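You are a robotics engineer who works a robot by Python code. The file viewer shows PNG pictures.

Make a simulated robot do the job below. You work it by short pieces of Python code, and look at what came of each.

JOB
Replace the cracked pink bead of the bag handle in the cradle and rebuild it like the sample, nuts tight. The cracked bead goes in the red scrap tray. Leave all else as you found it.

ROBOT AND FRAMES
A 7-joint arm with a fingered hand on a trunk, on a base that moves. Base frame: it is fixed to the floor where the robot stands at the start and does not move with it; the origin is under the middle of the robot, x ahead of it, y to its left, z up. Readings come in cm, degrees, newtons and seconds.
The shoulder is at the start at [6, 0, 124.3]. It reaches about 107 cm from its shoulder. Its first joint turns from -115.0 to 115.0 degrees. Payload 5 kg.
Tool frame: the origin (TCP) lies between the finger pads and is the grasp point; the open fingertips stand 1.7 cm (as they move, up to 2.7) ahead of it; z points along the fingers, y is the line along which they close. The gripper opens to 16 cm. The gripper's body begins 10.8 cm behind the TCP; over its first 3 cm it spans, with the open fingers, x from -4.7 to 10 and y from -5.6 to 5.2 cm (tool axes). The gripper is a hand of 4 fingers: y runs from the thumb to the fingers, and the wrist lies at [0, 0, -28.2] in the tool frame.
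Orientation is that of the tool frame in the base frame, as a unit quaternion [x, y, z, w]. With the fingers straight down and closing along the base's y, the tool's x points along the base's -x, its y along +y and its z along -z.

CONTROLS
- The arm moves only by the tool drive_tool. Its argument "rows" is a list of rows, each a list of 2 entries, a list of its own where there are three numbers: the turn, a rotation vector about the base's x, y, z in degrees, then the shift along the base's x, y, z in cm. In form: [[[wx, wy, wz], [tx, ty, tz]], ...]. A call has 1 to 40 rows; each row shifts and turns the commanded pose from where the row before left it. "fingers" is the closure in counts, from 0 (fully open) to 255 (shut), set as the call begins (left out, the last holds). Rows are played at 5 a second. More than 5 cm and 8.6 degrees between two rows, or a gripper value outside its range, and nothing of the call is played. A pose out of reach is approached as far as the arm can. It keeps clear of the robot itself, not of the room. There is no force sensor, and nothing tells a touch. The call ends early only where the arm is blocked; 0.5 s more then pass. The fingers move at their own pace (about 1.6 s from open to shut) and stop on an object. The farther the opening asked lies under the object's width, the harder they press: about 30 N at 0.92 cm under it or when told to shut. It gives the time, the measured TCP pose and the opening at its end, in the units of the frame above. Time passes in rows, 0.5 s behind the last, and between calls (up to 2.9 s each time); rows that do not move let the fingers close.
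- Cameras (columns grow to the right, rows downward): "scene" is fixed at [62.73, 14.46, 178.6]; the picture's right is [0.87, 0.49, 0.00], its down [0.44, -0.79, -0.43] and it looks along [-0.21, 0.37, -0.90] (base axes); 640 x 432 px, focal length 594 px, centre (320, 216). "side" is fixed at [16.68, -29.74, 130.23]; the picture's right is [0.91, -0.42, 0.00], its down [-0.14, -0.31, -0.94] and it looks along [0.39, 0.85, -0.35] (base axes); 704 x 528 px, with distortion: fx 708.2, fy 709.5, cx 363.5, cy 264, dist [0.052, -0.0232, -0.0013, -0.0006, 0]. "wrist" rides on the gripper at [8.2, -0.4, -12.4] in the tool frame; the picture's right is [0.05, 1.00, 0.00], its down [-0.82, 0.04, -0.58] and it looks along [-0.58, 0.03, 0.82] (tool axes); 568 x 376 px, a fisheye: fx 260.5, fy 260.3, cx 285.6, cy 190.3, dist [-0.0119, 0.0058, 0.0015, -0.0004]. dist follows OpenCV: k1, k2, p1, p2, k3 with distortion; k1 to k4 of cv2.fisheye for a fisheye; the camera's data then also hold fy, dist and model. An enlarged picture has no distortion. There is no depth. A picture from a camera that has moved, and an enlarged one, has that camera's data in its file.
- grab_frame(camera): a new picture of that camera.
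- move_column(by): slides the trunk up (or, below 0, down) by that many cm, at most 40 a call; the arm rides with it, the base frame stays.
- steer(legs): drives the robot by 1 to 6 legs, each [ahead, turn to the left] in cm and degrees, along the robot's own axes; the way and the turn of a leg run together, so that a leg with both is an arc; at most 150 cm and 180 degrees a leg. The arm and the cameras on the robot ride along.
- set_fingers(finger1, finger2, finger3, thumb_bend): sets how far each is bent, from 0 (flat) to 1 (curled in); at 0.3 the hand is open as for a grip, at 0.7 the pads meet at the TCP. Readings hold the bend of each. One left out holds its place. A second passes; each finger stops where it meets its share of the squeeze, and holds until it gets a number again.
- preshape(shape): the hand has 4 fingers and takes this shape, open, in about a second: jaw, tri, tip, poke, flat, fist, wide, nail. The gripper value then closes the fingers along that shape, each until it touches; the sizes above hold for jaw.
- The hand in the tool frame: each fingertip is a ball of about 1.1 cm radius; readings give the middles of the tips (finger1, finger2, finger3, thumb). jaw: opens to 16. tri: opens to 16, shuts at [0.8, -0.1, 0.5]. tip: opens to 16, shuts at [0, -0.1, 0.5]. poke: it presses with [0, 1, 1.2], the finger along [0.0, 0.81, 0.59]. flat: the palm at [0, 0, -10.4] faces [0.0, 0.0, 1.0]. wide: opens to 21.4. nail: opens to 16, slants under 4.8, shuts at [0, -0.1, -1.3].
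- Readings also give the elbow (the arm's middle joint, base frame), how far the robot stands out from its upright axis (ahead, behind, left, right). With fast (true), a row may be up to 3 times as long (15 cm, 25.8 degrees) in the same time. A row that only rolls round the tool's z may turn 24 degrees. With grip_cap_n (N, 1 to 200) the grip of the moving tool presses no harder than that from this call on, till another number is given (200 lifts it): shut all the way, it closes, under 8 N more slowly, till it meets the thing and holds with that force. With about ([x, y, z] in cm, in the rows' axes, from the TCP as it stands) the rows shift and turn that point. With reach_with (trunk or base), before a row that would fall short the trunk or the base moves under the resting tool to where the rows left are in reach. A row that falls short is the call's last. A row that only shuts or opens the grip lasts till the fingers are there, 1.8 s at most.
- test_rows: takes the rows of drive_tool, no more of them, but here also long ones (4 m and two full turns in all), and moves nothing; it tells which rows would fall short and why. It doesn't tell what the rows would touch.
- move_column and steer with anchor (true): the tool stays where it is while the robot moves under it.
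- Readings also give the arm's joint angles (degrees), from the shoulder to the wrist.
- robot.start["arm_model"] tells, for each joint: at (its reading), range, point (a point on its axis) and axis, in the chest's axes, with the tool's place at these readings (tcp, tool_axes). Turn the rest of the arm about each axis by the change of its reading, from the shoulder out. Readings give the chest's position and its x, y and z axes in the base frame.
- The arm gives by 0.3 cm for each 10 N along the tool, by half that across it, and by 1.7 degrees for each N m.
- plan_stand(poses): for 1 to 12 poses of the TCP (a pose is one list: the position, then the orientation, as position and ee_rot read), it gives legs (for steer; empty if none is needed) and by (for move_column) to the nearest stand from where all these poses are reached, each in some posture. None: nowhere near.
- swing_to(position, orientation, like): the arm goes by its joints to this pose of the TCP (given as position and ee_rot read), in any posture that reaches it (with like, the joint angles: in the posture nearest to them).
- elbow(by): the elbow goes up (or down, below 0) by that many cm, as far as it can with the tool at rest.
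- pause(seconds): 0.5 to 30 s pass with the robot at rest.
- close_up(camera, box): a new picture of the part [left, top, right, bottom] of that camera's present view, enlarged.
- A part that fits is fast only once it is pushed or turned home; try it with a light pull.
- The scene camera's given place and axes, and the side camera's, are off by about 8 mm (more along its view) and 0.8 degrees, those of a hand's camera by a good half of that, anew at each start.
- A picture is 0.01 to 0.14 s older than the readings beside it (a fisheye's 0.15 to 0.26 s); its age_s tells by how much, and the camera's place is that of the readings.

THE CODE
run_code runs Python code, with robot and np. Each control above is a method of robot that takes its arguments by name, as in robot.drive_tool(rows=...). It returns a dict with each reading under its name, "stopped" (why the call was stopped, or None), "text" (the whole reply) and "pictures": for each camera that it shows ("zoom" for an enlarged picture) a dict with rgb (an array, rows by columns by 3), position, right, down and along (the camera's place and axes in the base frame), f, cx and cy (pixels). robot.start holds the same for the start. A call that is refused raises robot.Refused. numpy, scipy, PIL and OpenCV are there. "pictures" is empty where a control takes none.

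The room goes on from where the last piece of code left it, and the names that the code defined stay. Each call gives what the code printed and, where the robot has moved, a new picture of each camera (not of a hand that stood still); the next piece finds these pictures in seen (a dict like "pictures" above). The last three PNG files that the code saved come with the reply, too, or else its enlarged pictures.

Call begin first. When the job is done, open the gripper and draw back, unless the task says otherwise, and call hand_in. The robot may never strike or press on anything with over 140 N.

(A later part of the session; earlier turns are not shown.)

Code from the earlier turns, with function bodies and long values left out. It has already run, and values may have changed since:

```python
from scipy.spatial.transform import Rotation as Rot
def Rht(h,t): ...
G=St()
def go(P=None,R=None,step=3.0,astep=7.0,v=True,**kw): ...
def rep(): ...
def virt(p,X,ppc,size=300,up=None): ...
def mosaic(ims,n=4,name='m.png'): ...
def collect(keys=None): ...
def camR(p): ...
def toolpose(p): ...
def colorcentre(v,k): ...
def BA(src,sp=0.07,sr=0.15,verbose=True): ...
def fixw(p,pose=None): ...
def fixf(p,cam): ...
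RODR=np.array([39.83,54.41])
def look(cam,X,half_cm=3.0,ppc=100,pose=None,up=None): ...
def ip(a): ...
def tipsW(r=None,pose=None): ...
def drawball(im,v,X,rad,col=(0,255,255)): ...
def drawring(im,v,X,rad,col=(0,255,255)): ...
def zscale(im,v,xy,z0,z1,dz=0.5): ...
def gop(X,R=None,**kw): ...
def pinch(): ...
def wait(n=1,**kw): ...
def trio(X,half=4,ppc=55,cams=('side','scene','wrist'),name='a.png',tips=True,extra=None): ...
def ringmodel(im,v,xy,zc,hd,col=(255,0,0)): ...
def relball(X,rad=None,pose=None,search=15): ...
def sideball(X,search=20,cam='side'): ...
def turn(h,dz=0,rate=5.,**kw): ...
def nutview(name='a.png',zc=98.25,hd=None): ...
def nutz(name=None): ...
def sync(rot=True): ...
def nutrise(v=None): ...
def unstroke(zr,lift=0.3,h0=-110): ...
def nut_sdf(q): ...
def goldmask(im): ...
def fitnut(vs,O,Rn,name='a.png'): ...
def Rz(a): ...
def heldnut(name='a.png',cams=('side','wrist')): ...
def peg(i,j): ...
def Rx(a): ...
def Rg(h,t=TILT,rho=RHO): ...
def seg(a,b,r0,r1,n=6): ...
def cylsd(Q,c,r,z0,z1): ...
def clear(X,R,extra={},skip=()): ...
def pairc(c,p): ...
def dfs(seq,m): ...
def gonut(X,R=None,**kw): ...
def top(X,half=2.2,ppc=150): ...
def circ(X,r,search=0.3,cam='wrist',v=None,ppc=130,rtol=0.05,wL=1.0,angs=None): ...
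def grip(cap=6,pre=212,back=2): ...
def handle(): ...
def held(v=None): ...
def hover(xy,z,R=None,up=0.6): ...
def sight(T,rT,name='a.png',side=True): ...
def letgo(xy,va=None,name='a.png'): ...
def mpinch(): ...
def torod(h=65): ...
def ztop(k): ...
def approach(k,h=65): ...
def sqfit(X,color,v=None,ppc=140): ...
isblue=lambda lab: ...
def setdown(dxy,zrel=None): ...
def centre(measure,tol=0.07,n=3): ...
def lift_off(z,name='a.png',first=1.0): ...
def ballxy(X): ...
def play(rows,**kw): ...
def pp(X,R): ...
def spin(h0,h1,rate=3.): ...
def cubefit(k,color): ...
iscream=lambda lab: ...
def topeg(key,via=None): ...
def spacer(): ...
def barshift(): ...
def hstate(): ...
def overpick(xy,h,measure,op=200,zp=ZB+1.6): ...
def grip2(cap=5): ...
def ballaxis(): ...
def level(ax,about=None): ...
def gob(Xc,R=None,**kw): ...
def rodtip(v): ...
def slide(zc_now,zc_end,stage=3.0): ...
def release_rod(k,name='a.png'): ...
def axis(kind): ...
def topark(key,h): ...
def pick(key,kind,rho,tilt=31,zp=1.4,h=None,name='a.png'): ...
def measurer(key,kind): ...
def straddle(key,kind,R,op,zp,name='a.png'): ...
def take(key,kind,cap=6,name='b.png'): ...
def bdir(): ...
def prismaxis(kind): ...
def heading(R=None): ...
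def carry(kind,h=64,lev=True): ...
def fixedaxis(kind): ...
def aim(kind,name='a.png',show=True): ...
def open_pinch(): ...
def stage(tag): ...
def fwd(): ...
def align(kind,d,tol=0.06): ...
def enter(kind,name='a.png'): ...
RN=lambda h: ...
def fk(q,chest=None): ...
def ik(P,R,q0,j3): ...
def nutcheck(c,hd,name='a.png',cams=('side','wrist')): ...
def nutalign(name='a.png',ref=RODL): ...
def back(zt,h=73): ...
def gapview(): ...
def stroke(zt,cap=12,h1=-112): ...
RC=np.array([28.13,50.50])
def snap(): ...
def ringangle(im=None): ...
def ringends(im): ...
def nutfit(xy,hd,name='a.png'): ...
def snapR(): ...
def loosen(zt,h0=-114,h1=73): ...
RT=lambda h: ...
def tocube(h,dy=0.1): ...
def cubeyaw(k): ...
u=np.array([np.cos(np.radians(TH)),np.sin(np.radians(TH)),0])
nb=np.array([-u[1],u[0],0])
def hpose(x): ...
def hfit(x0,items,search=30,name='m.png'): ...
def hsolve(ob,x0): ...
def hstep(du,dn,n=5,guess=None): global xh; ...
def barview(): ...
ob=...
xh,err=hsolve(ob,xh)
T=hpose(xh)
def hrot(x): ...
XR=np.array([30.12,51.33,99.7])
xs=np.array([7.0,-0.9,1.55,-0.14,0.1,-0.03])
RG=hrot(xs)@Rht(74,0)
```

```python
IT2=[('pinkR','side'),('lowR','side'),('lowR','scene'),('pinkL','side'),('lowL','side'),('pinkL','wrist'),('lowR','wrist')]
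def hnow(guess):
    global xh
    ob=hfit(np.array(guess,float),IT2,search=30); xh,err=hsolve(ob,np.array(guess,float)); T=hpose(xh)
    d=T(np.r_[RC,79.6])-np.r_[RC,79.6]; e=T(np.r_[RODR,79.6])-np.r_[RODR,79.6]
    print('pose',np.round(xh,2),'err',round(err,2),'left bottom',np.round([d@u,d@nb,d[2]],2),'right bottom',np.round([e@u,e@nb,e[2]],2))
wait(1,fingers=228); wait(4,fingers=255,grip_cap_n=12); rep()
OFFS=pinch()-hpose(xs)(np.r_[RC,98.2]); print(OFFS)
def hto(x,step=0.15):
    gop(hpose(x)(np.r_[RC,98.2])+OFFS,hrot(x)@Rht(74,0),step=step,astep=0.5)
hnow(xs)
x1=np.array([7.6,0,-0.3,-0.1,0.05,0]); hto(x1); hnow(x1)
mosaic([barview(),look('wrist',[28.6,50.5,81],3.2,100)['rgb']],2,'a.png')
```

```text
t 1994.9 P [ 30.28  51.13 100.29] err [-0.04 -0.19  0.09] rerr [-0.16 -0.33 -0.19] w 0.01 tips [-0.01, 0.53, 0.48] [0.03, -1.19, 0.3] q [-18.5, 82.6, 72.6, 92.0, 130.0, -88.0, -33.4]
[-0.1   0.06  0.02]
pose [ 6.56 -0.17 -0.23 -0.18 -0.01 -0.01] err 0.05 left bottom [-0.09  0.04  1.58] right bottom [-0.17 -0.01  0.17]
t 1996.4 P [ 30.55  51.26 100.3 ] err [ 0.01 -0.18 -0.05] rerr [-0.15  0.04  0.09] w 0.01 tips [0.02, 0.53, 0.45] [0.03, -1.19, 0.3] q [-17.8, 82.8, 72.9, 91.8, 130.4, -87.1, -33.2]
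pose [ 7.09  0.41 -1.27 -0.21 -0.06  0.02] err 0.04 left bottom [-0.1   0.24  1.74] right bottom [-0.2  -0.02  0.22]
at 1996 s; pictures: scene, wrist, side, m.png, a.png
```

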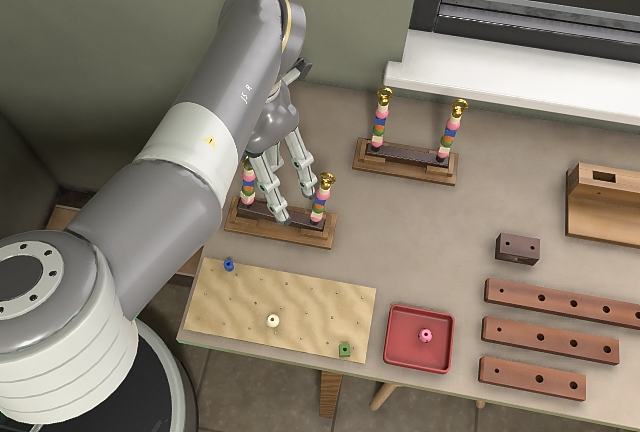

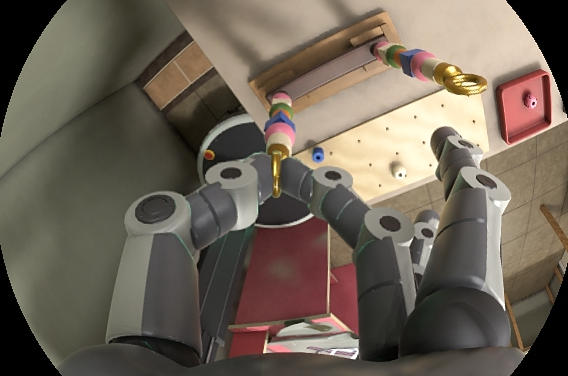

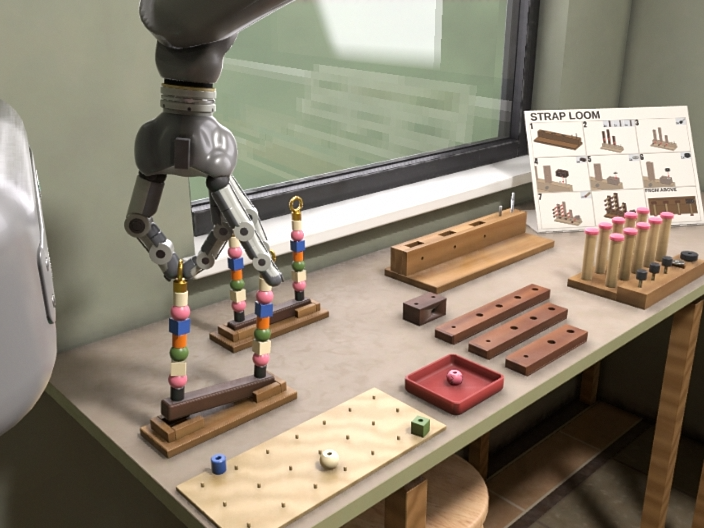

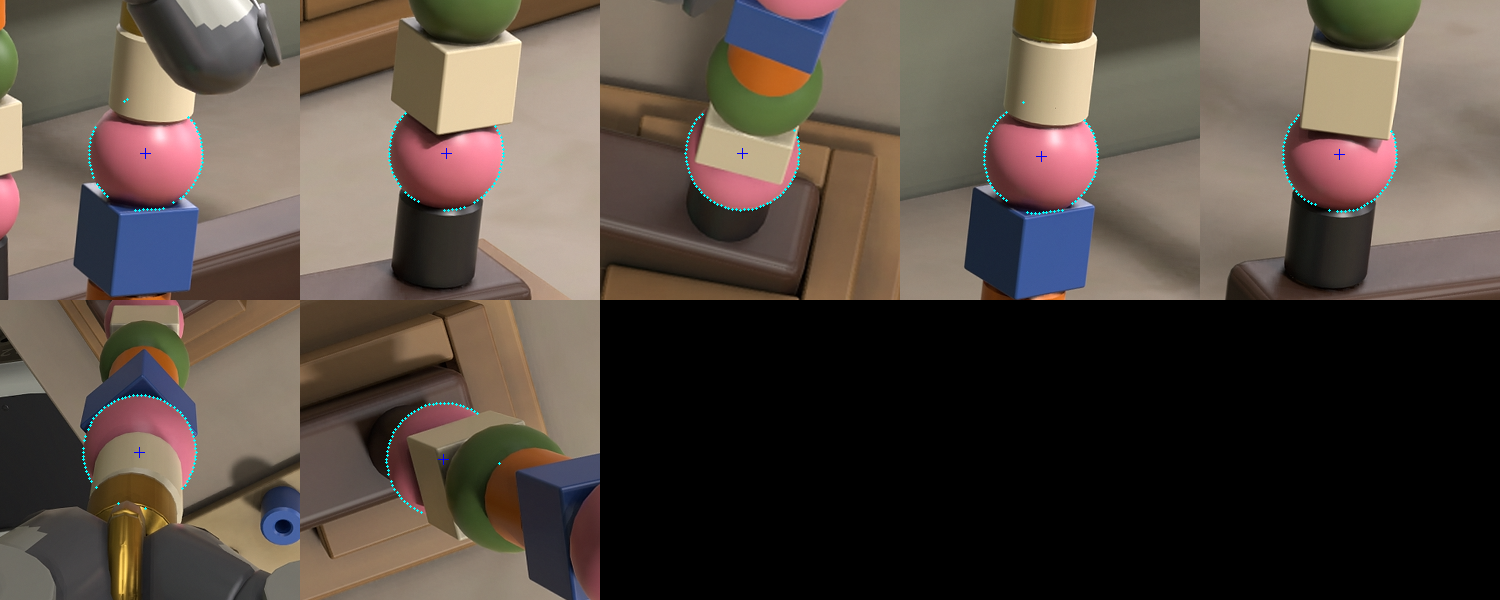

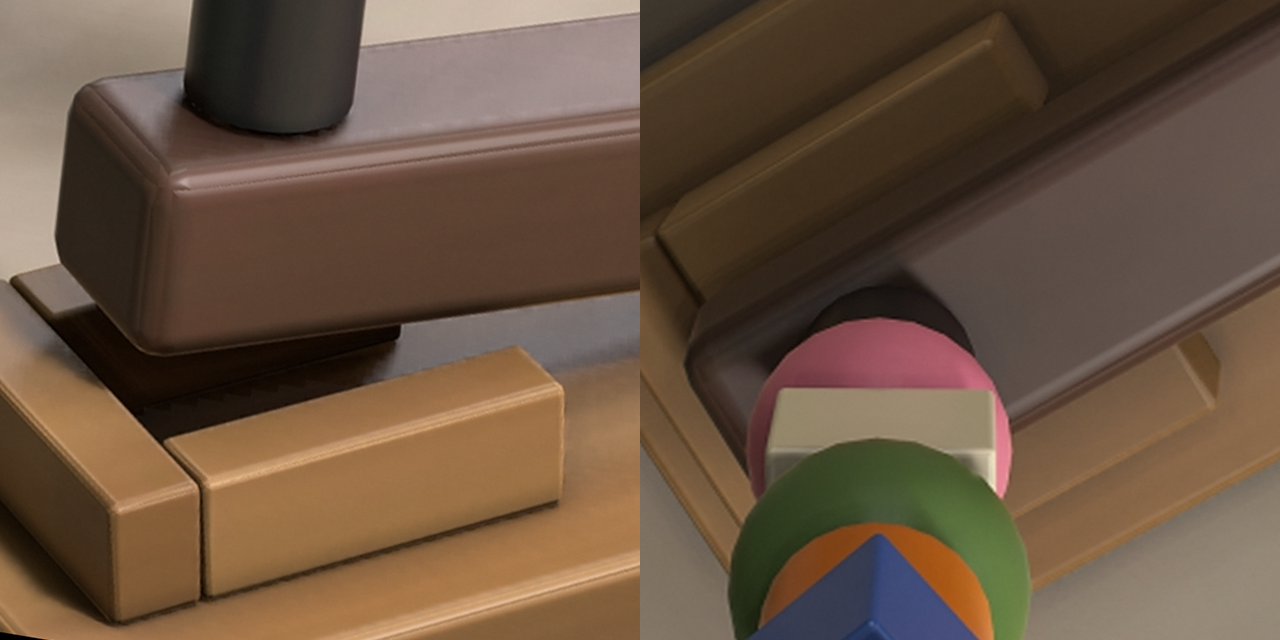

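```python
def hto(x,dyaw=0,step=0.15):
    gop(hpose(x)(np.r_[RC,98.2])+OFFS,hrot(x)@Rht(74+dyaw,0),step=step,astep=0.5)
x1=np.array([7.3,0,0,-0.1,0.0,0]); hto(x1,dyaw=1.2); hnow(x1)
mosaic([barview(),look('wrist',[28.6,50.5,81],3.2,100)['rgb']],2,'a.png')
```

```text
t 1997.4 P [ 30.59  51.15 100.22] err [ 0.11 -0.15 -0.07] rerr [-0.28  0.05 -0.09] w 0.01 tips [0.02, 0.53, 0.45] [0.03, -1.19, 0.3] q [-17.4, 83.0, 73.4, 92.3, 129.9, -87.6, -33.8]
pose [ 6.96  0.7  -1.12 -0.19 -0.   -0.  ] err 0.03 left bottom [-0.08  0.26  1.69] right bottom [-0.18  0.03  0.19]
at 1997 s; pictures: scene, wrist, side, m.png, a.png
```

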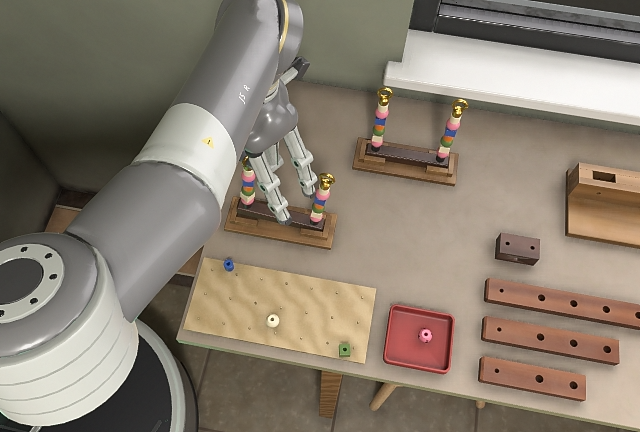

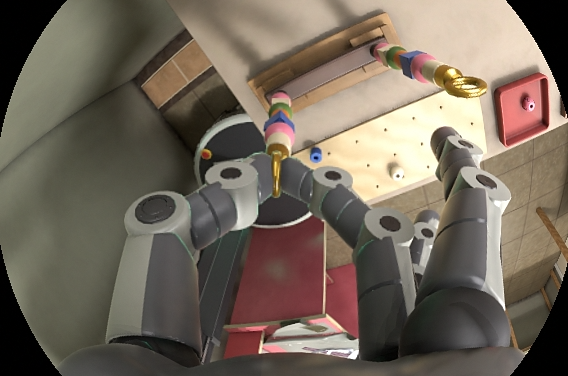

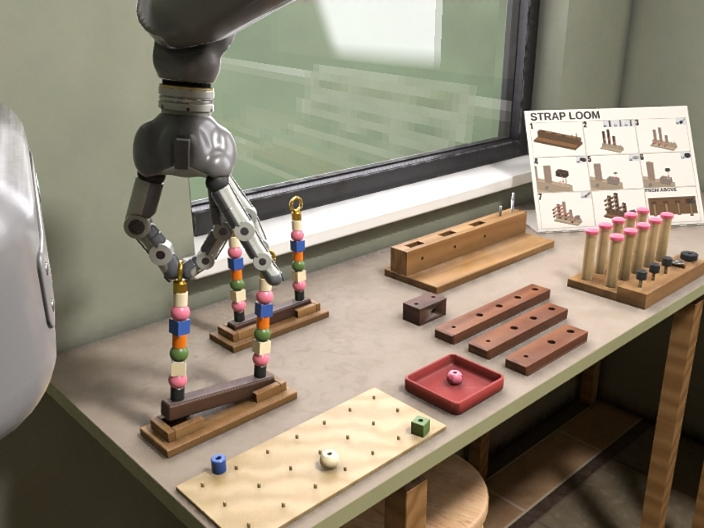

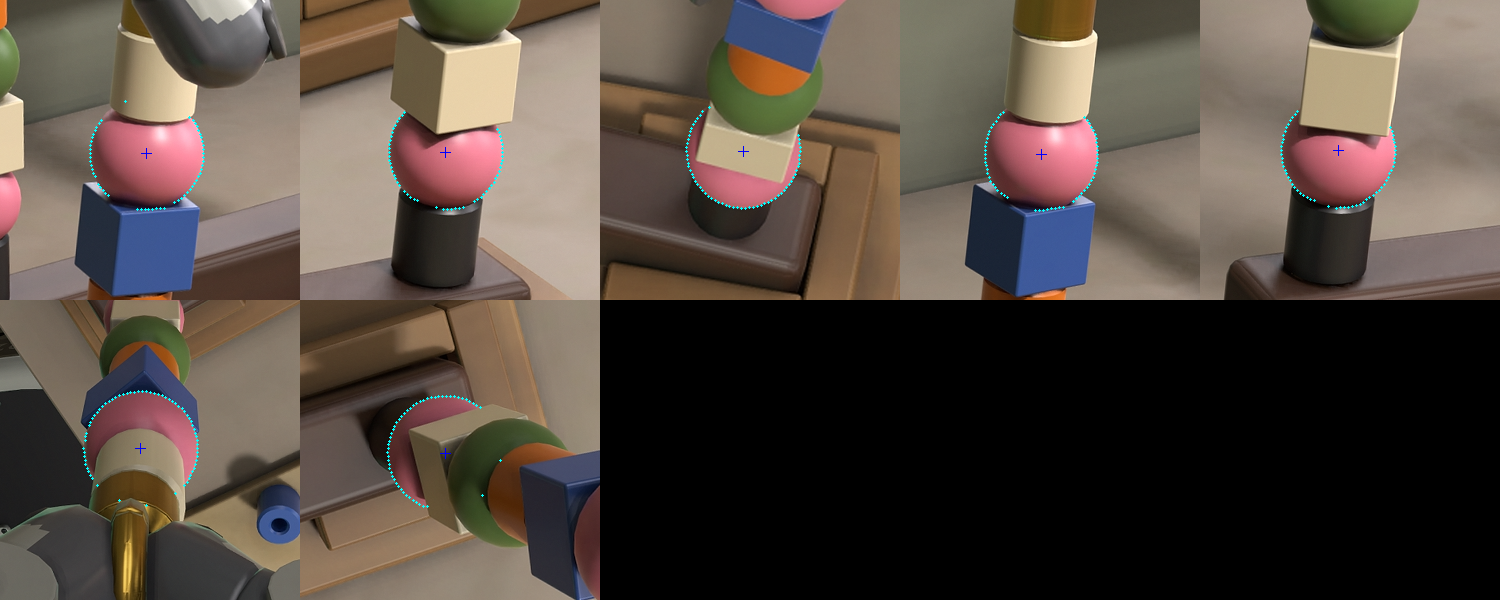

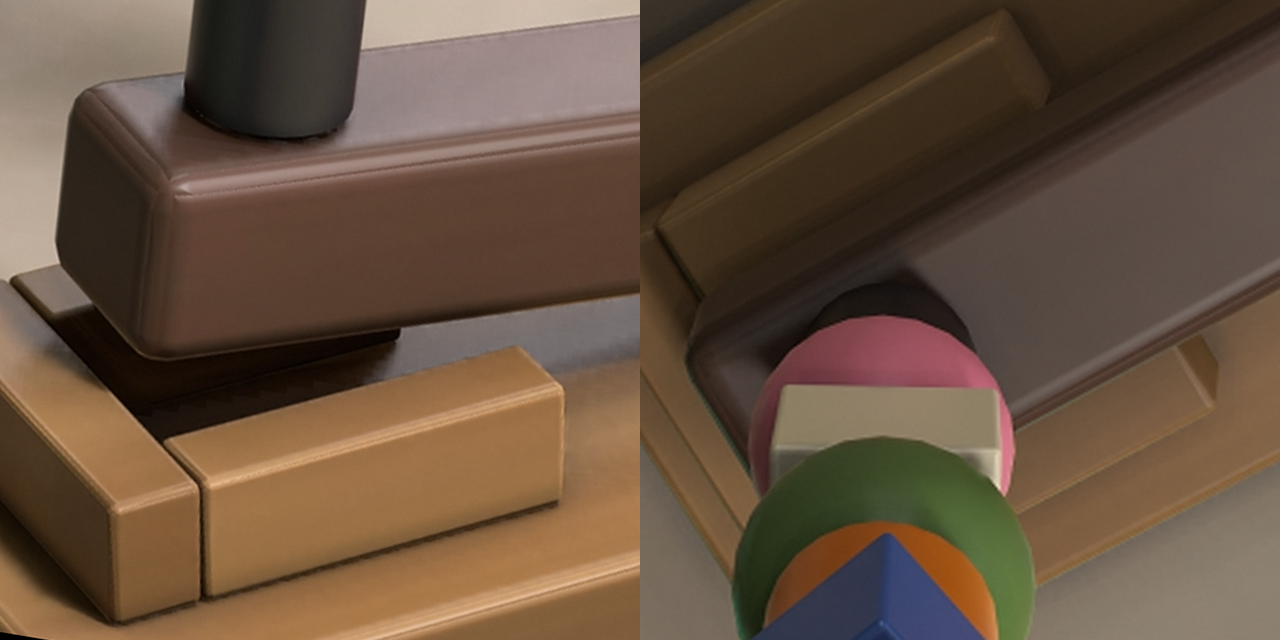

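```python
x1=np.array([7.2,0,0,-0.1,0.0,0]); hto(x1,dyaw=4.2); hnow(x1)
mosaic([barview(),look('wrist',[28.6,50.5,81],3.2,100)['rgb']],2,'a.png')
```

```text
t 1999.1 P [ 30.38  51.06 100.35] err [-0.07 -0.24  0.08] rerr [ 0.07 -0.07  0.09] w 0.01 tips [0.02, 0.53, 0.45] [0.03, -1.19, 0.3] q [-17.0, 83.4, 73.9, 92.9, 129.1, -87.7, -36.5]
pose [ 7.26  0.72 -0.88 -0.33  0.1  -0.07] err 0.08 left bottom [-0.22  0.31  1.69] right bottom [-0.32  0.13  0.13]
at 1999 s; pictures: scene, wrist, side, m.png, a.png
```

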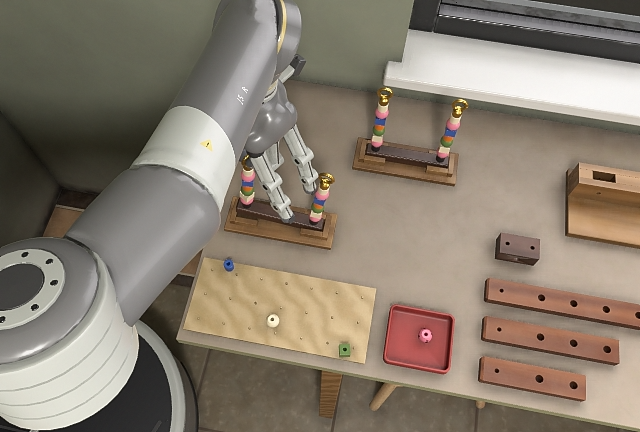

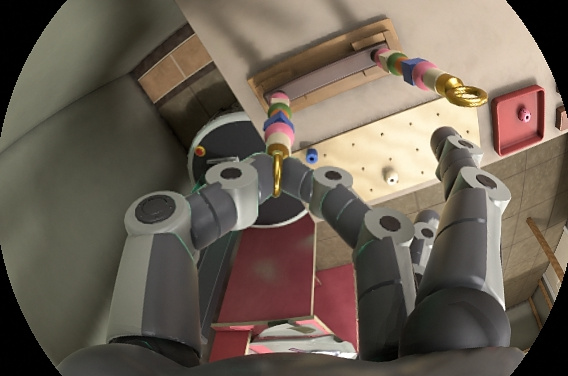

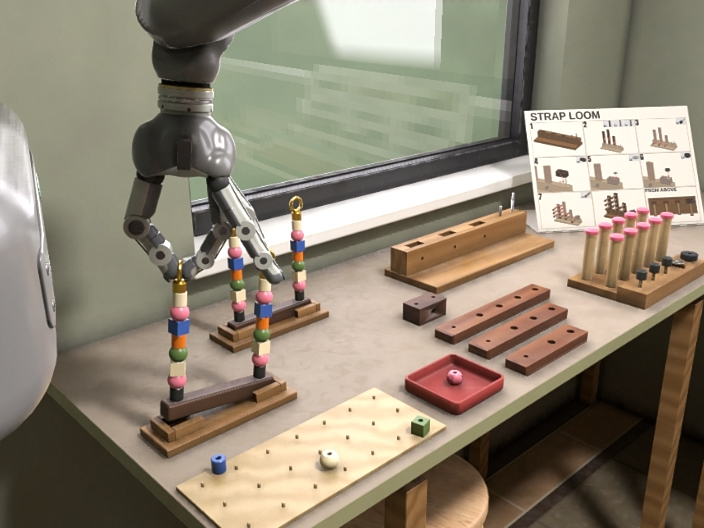

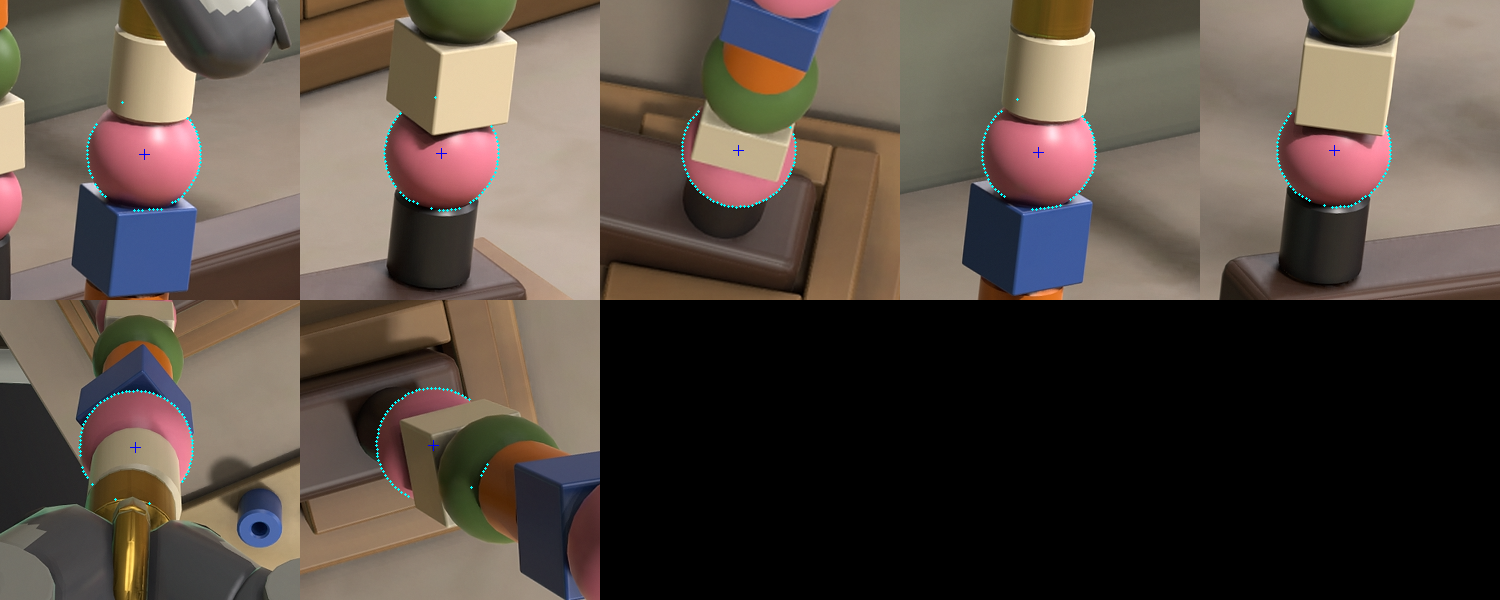

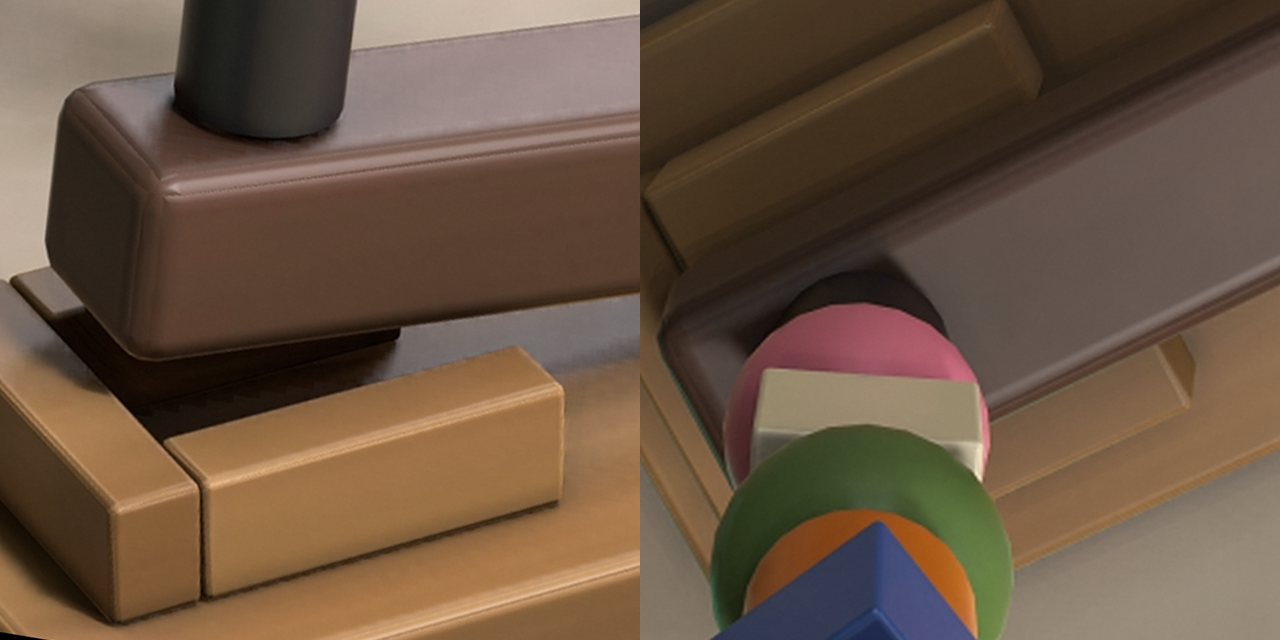

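```python
def hcorr(xd,gain=1.0,step=0.12):
    """move the hand by the rigid motion that takes the measured handle pose to xd"""
    xt=xh+gain*(np.array(xd,float)-xh); X0=np.r_[RC,98.2]
    d=hpose(xt)(X0)-hpose(xh)(X0); Rd=hrot(xt)@hrot(xh).T
    gop(pinch()+d,Rd@G.R,step=step,astep=0.4); hnow(xd)
hcorr([7.7,-0.2,0,-0.15,0,0.0])
mosaic([barview(),look('wrist',[28.6,50.5,81],3.2,100)['rgb']],2,'a.png')
```

```text
t 2000.5 P [ 30.69  51.31 100.47] err [-0.07 -0.12  0.04] rerr [ 0.13  0.23 -0.07] w 0.01 tips [0.02, 0.53, 0.45] [0.03, -1.19, 0.3] q [-17.8, 83.4, 73.9, 91.0, 131.0, -89.4, -38.0]
pose [ 8.35  0.4  -0.99 -0.32 -0.   -0.05] err 0.09 left bottom [-0.17  0.23  1.97] right bottom [-0.31  0.03  0.18]
at 2000 s; pictures: scene, wrist, side, m.png, a.png
```

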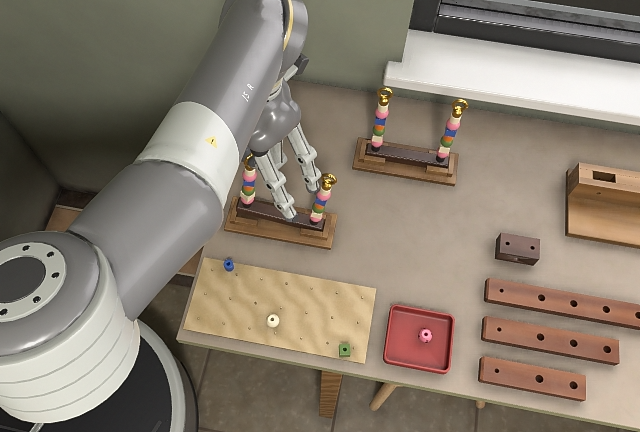

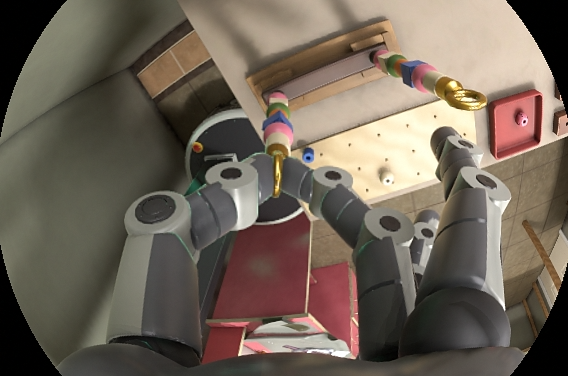

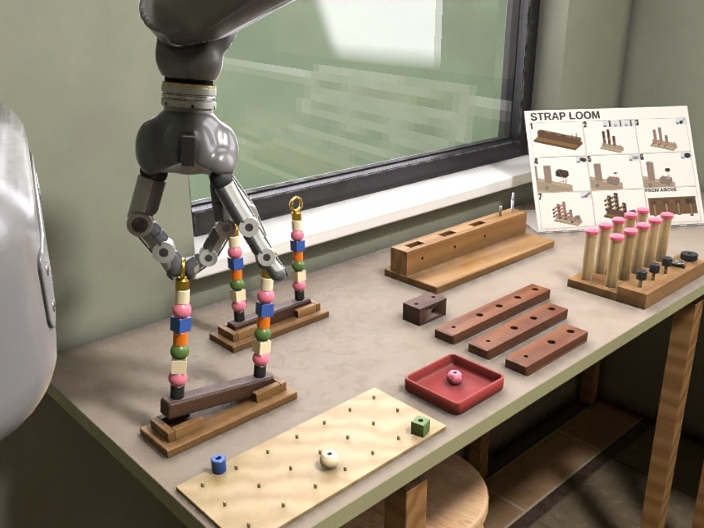

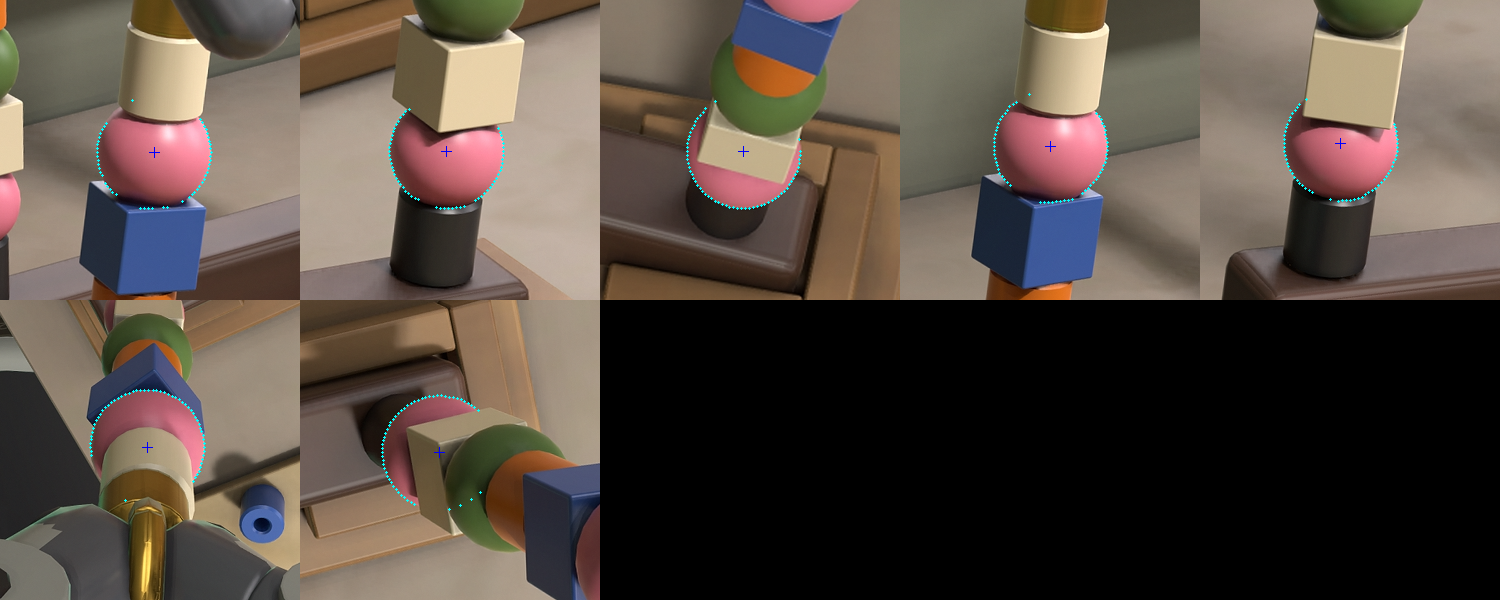

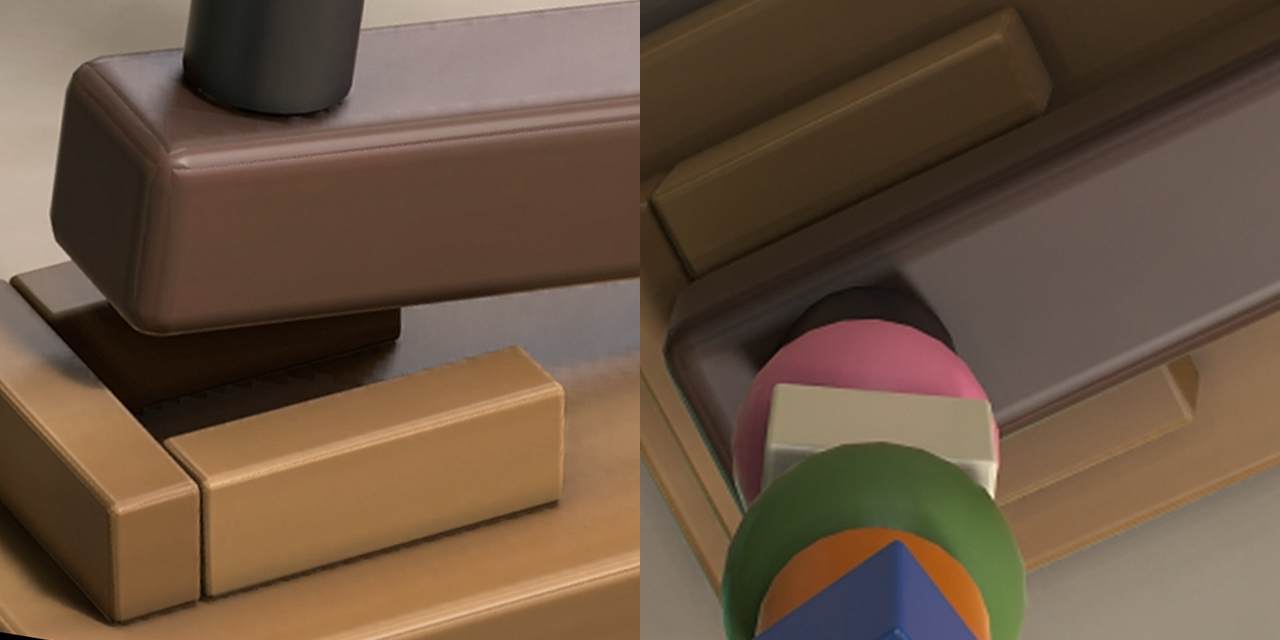

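```python
X0=np.r_[RC,98.2]
def hshift(xd,dn=0,du=0,dz=0,step=0.1):
    d=hpose(xd)(X0)-hpose(xh)(X0)+dn*nb+du*u+[0,0,dz]
    Rd=Rot.from_rotvec((xd[0]-xh[0])*nb,degrees=True).as_matrix()
    print('move',np.round([d@u,d@nb,d[2]],2))
    gop(pinch()+d,Rd@G.R,step=step,astep=0.4); hnow(xd)
hshift([7.4,0,0,-0.12,0,-0.04],dn=-0.17)
mosaic([barview(),look('wrist',[28.6,50.5,81],3.2,100)['rgb']],2,'a.png')
```

```text
move [-0.13 -0.25 -0.18]
t 2001.4 P [ 30.71  51.01 100.25] err [ 0.   -0.14 -0.  ] rerr [0.39 0.09 0.02] w 0.01 tips [-0.01, 0.49, 0.48] [0.03, -1.19, 0.3] q [-17.5, 83.0, 73.6, 92.5, 129.5, -88.5, -37.1]
pose [ 7.62  1.02 -0.97 -0.22  0.02 -0.02] err 0.12 left bottom [-0.09  0.24  1.83] right bottom [-0.21  0.05  0.19]
at 2001 s; pictures: scene, wrist, side, m.png, a.png
```

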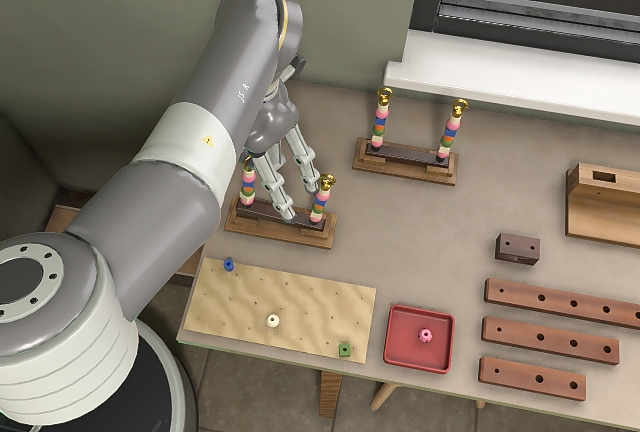

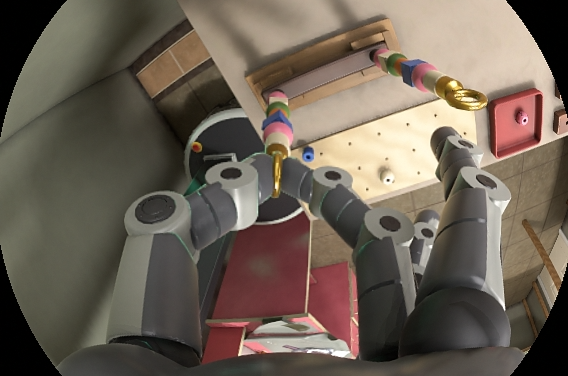

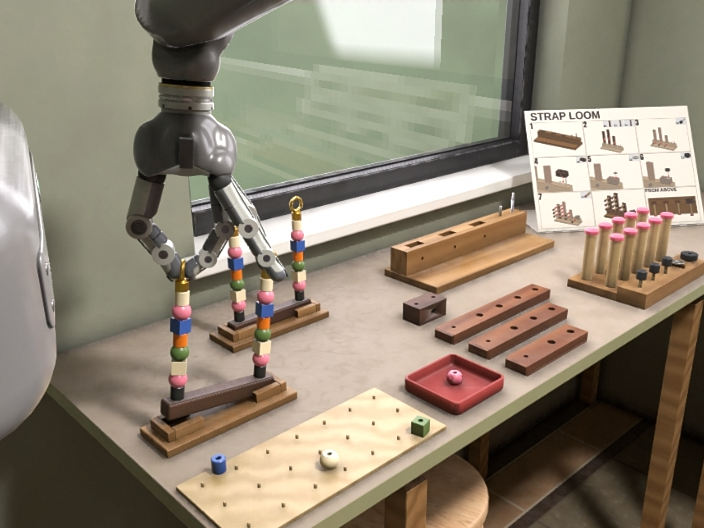

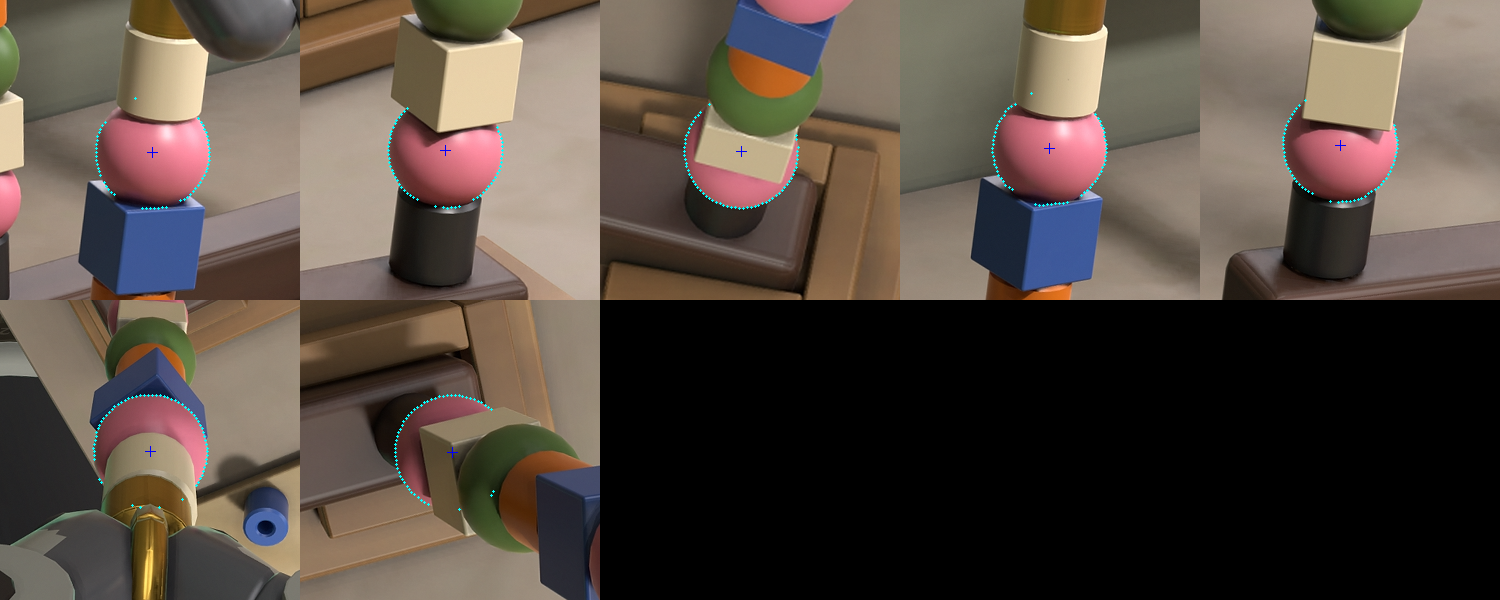

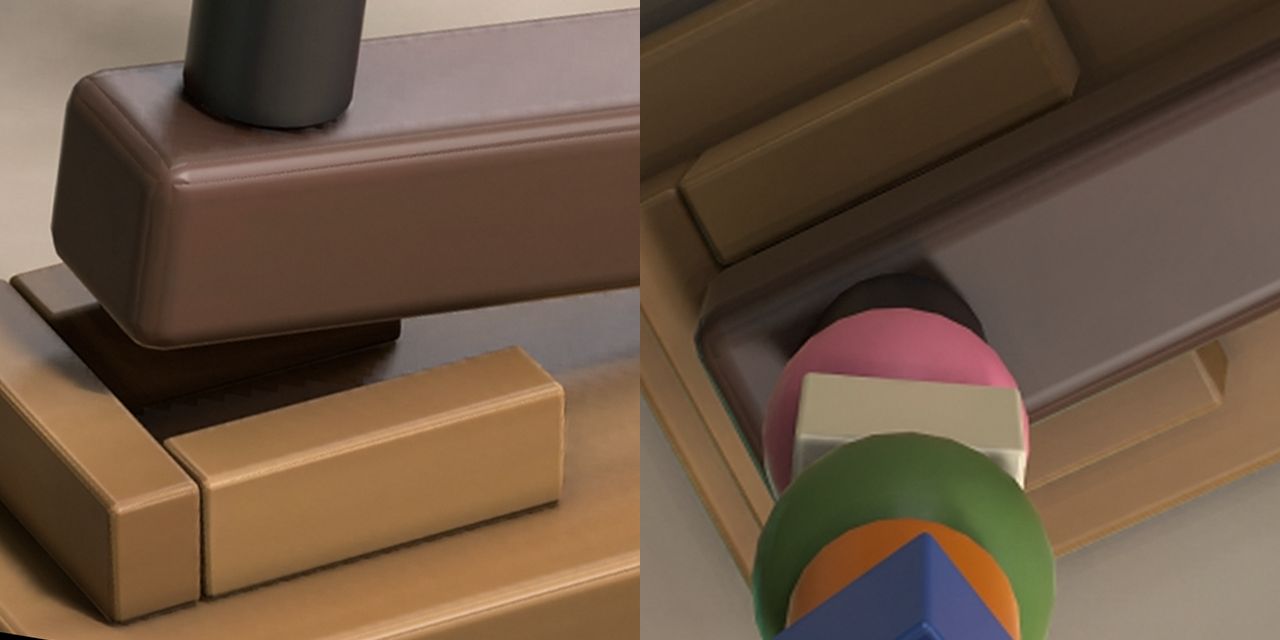

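```python
gop(pinch()+0.1*nb,G.R@Rot.from_euler('x',-3,degrees=True).as_matrix(),astep=0.5); hnow([7.5,0.3,-0.3,-0.15,0,0])
mosaic([barview(),look('wrist',[28.6,50.5,81],3.2,100)['rgb']],2,'a.png')
```

```text
t 2003.1 P [ 30.58  51.08 100.45] err [-0.07 -0.17  0.19] rerr [-0.04  0.29  0.17] w 0.01 tips [-0.01, 0.49, 0.48] [0.04, -1.09, 0.37] q [-19.1, 81.7, 72.4, 92.8, 128.4, -88.8, -35.2]
pose [ 7.8   0.6  -0.74 -0.23  0.04 -0.06] err 0.05 left bottom [-0.1   0.21  1.83] right bottom [-0.22  0.06  0.16]
at 2003 s; pictures: scene, wrist, side, m.png, a.png
```

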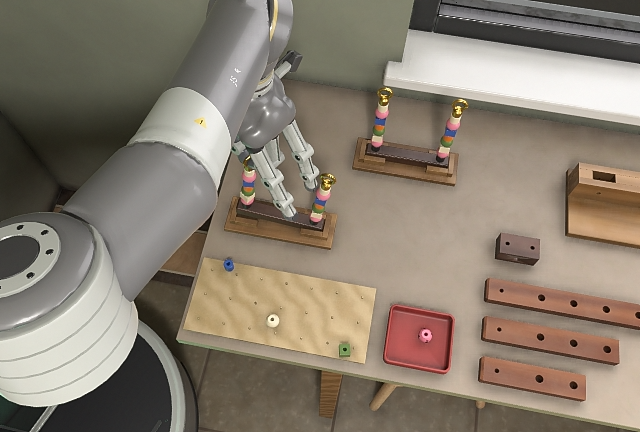

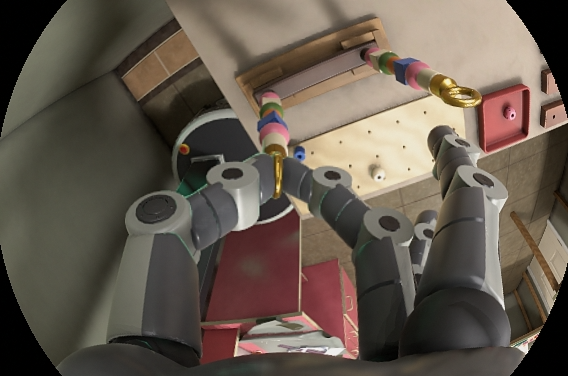

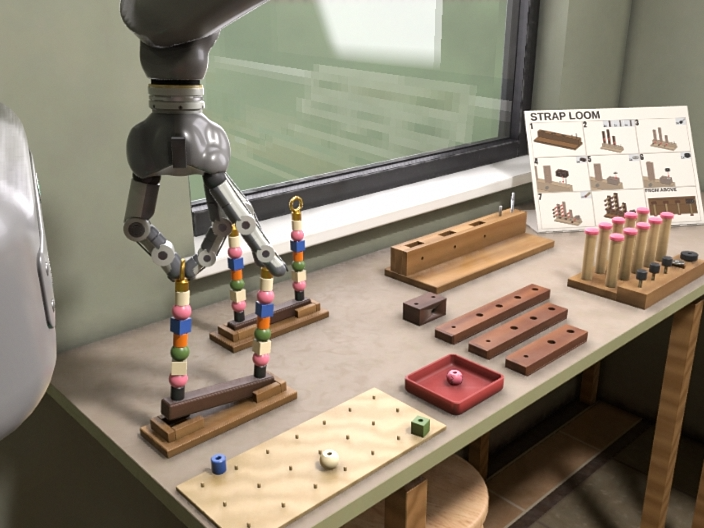

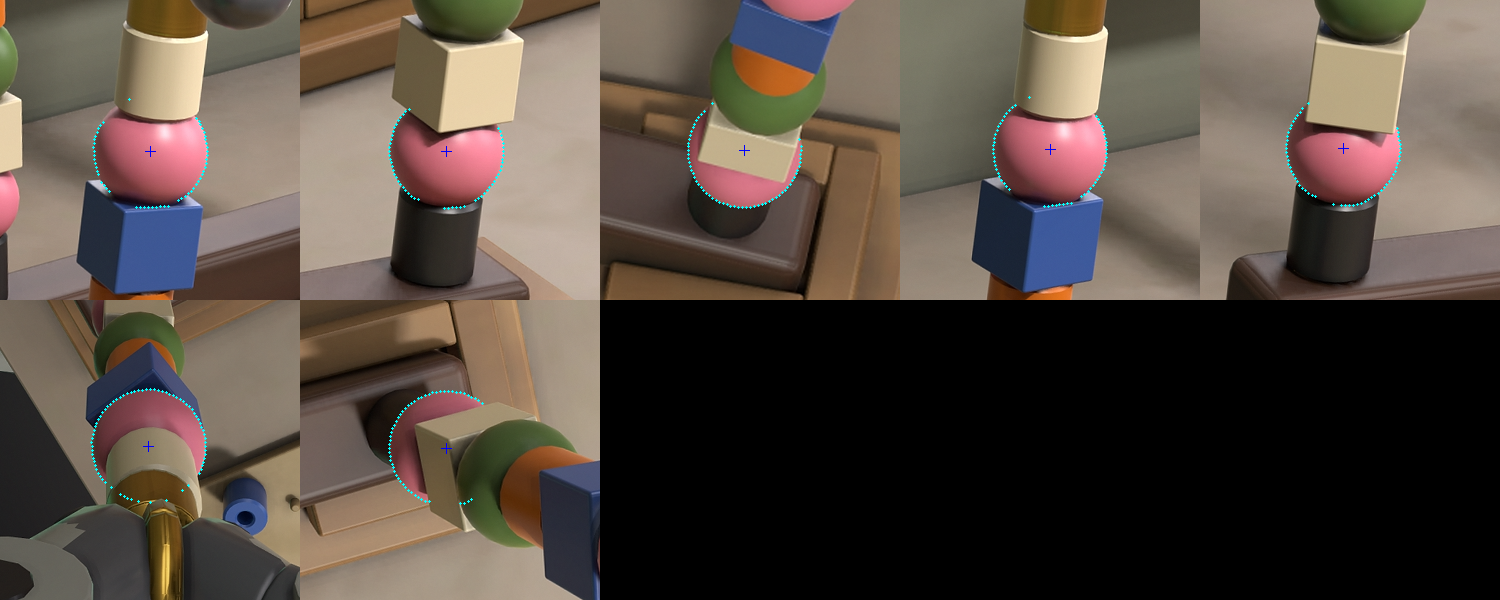

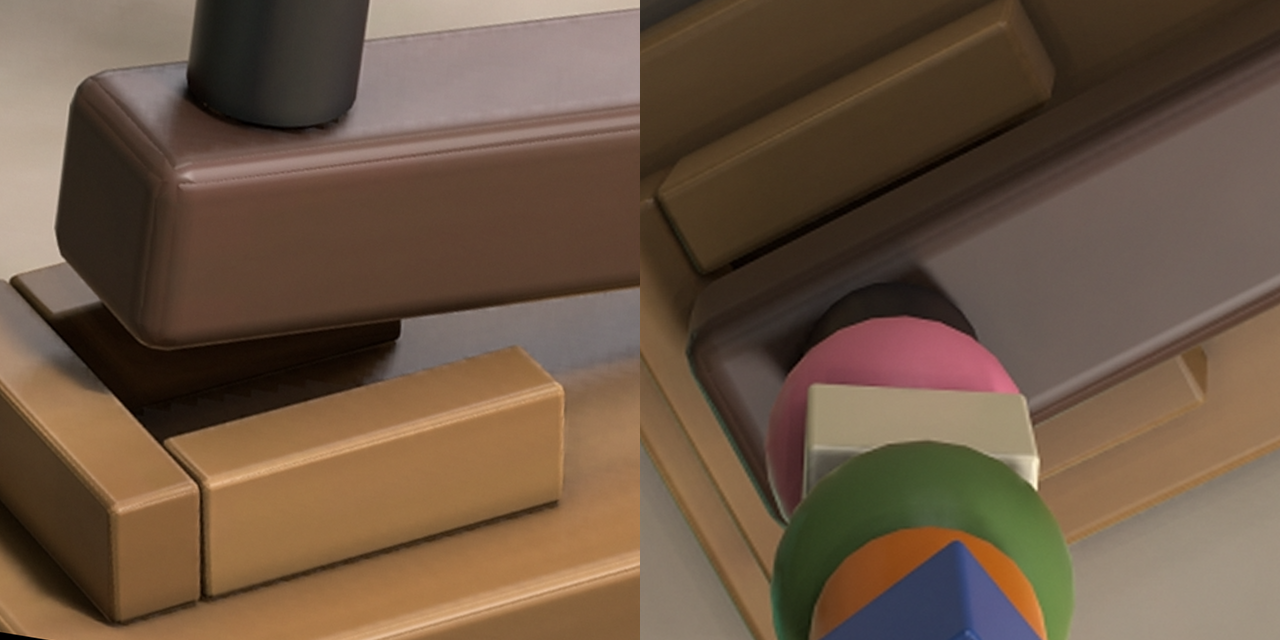

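```python
gop(pinch(),Rot.from_rotvec(-3*u,degrees=True).as_matrix()@G.R,astep=0.5); hnow([7.7,0.3,-0.3,-0.15,0,0])
mosaic([barview(),look('wrist',[28.6,50.5,81],3.2,100)['rgb']],2,'a.png')
```

```text
t 2004.8 P [ 30.64  51.04 100.36] err [-0.   -0.23  0.09] rerr [0.24 0.03 0.19] w 0.01 tips [0.0, 0.51, 0.54] [0.04, -1.09, 0.37] q [-21.2, 80.8, 71.1, 91.3, 130.4, -90.9, -34.1]
pose [ 7.63  0.6  -0.15 -0.24 -0.01 -0.04] err 0.05 left bottom [-0.12  0.02  1.81] right bottom [-0.23 -0.    0.17]
at 2005 s; pictures: scene, wrist, side, m.png, a.png
```

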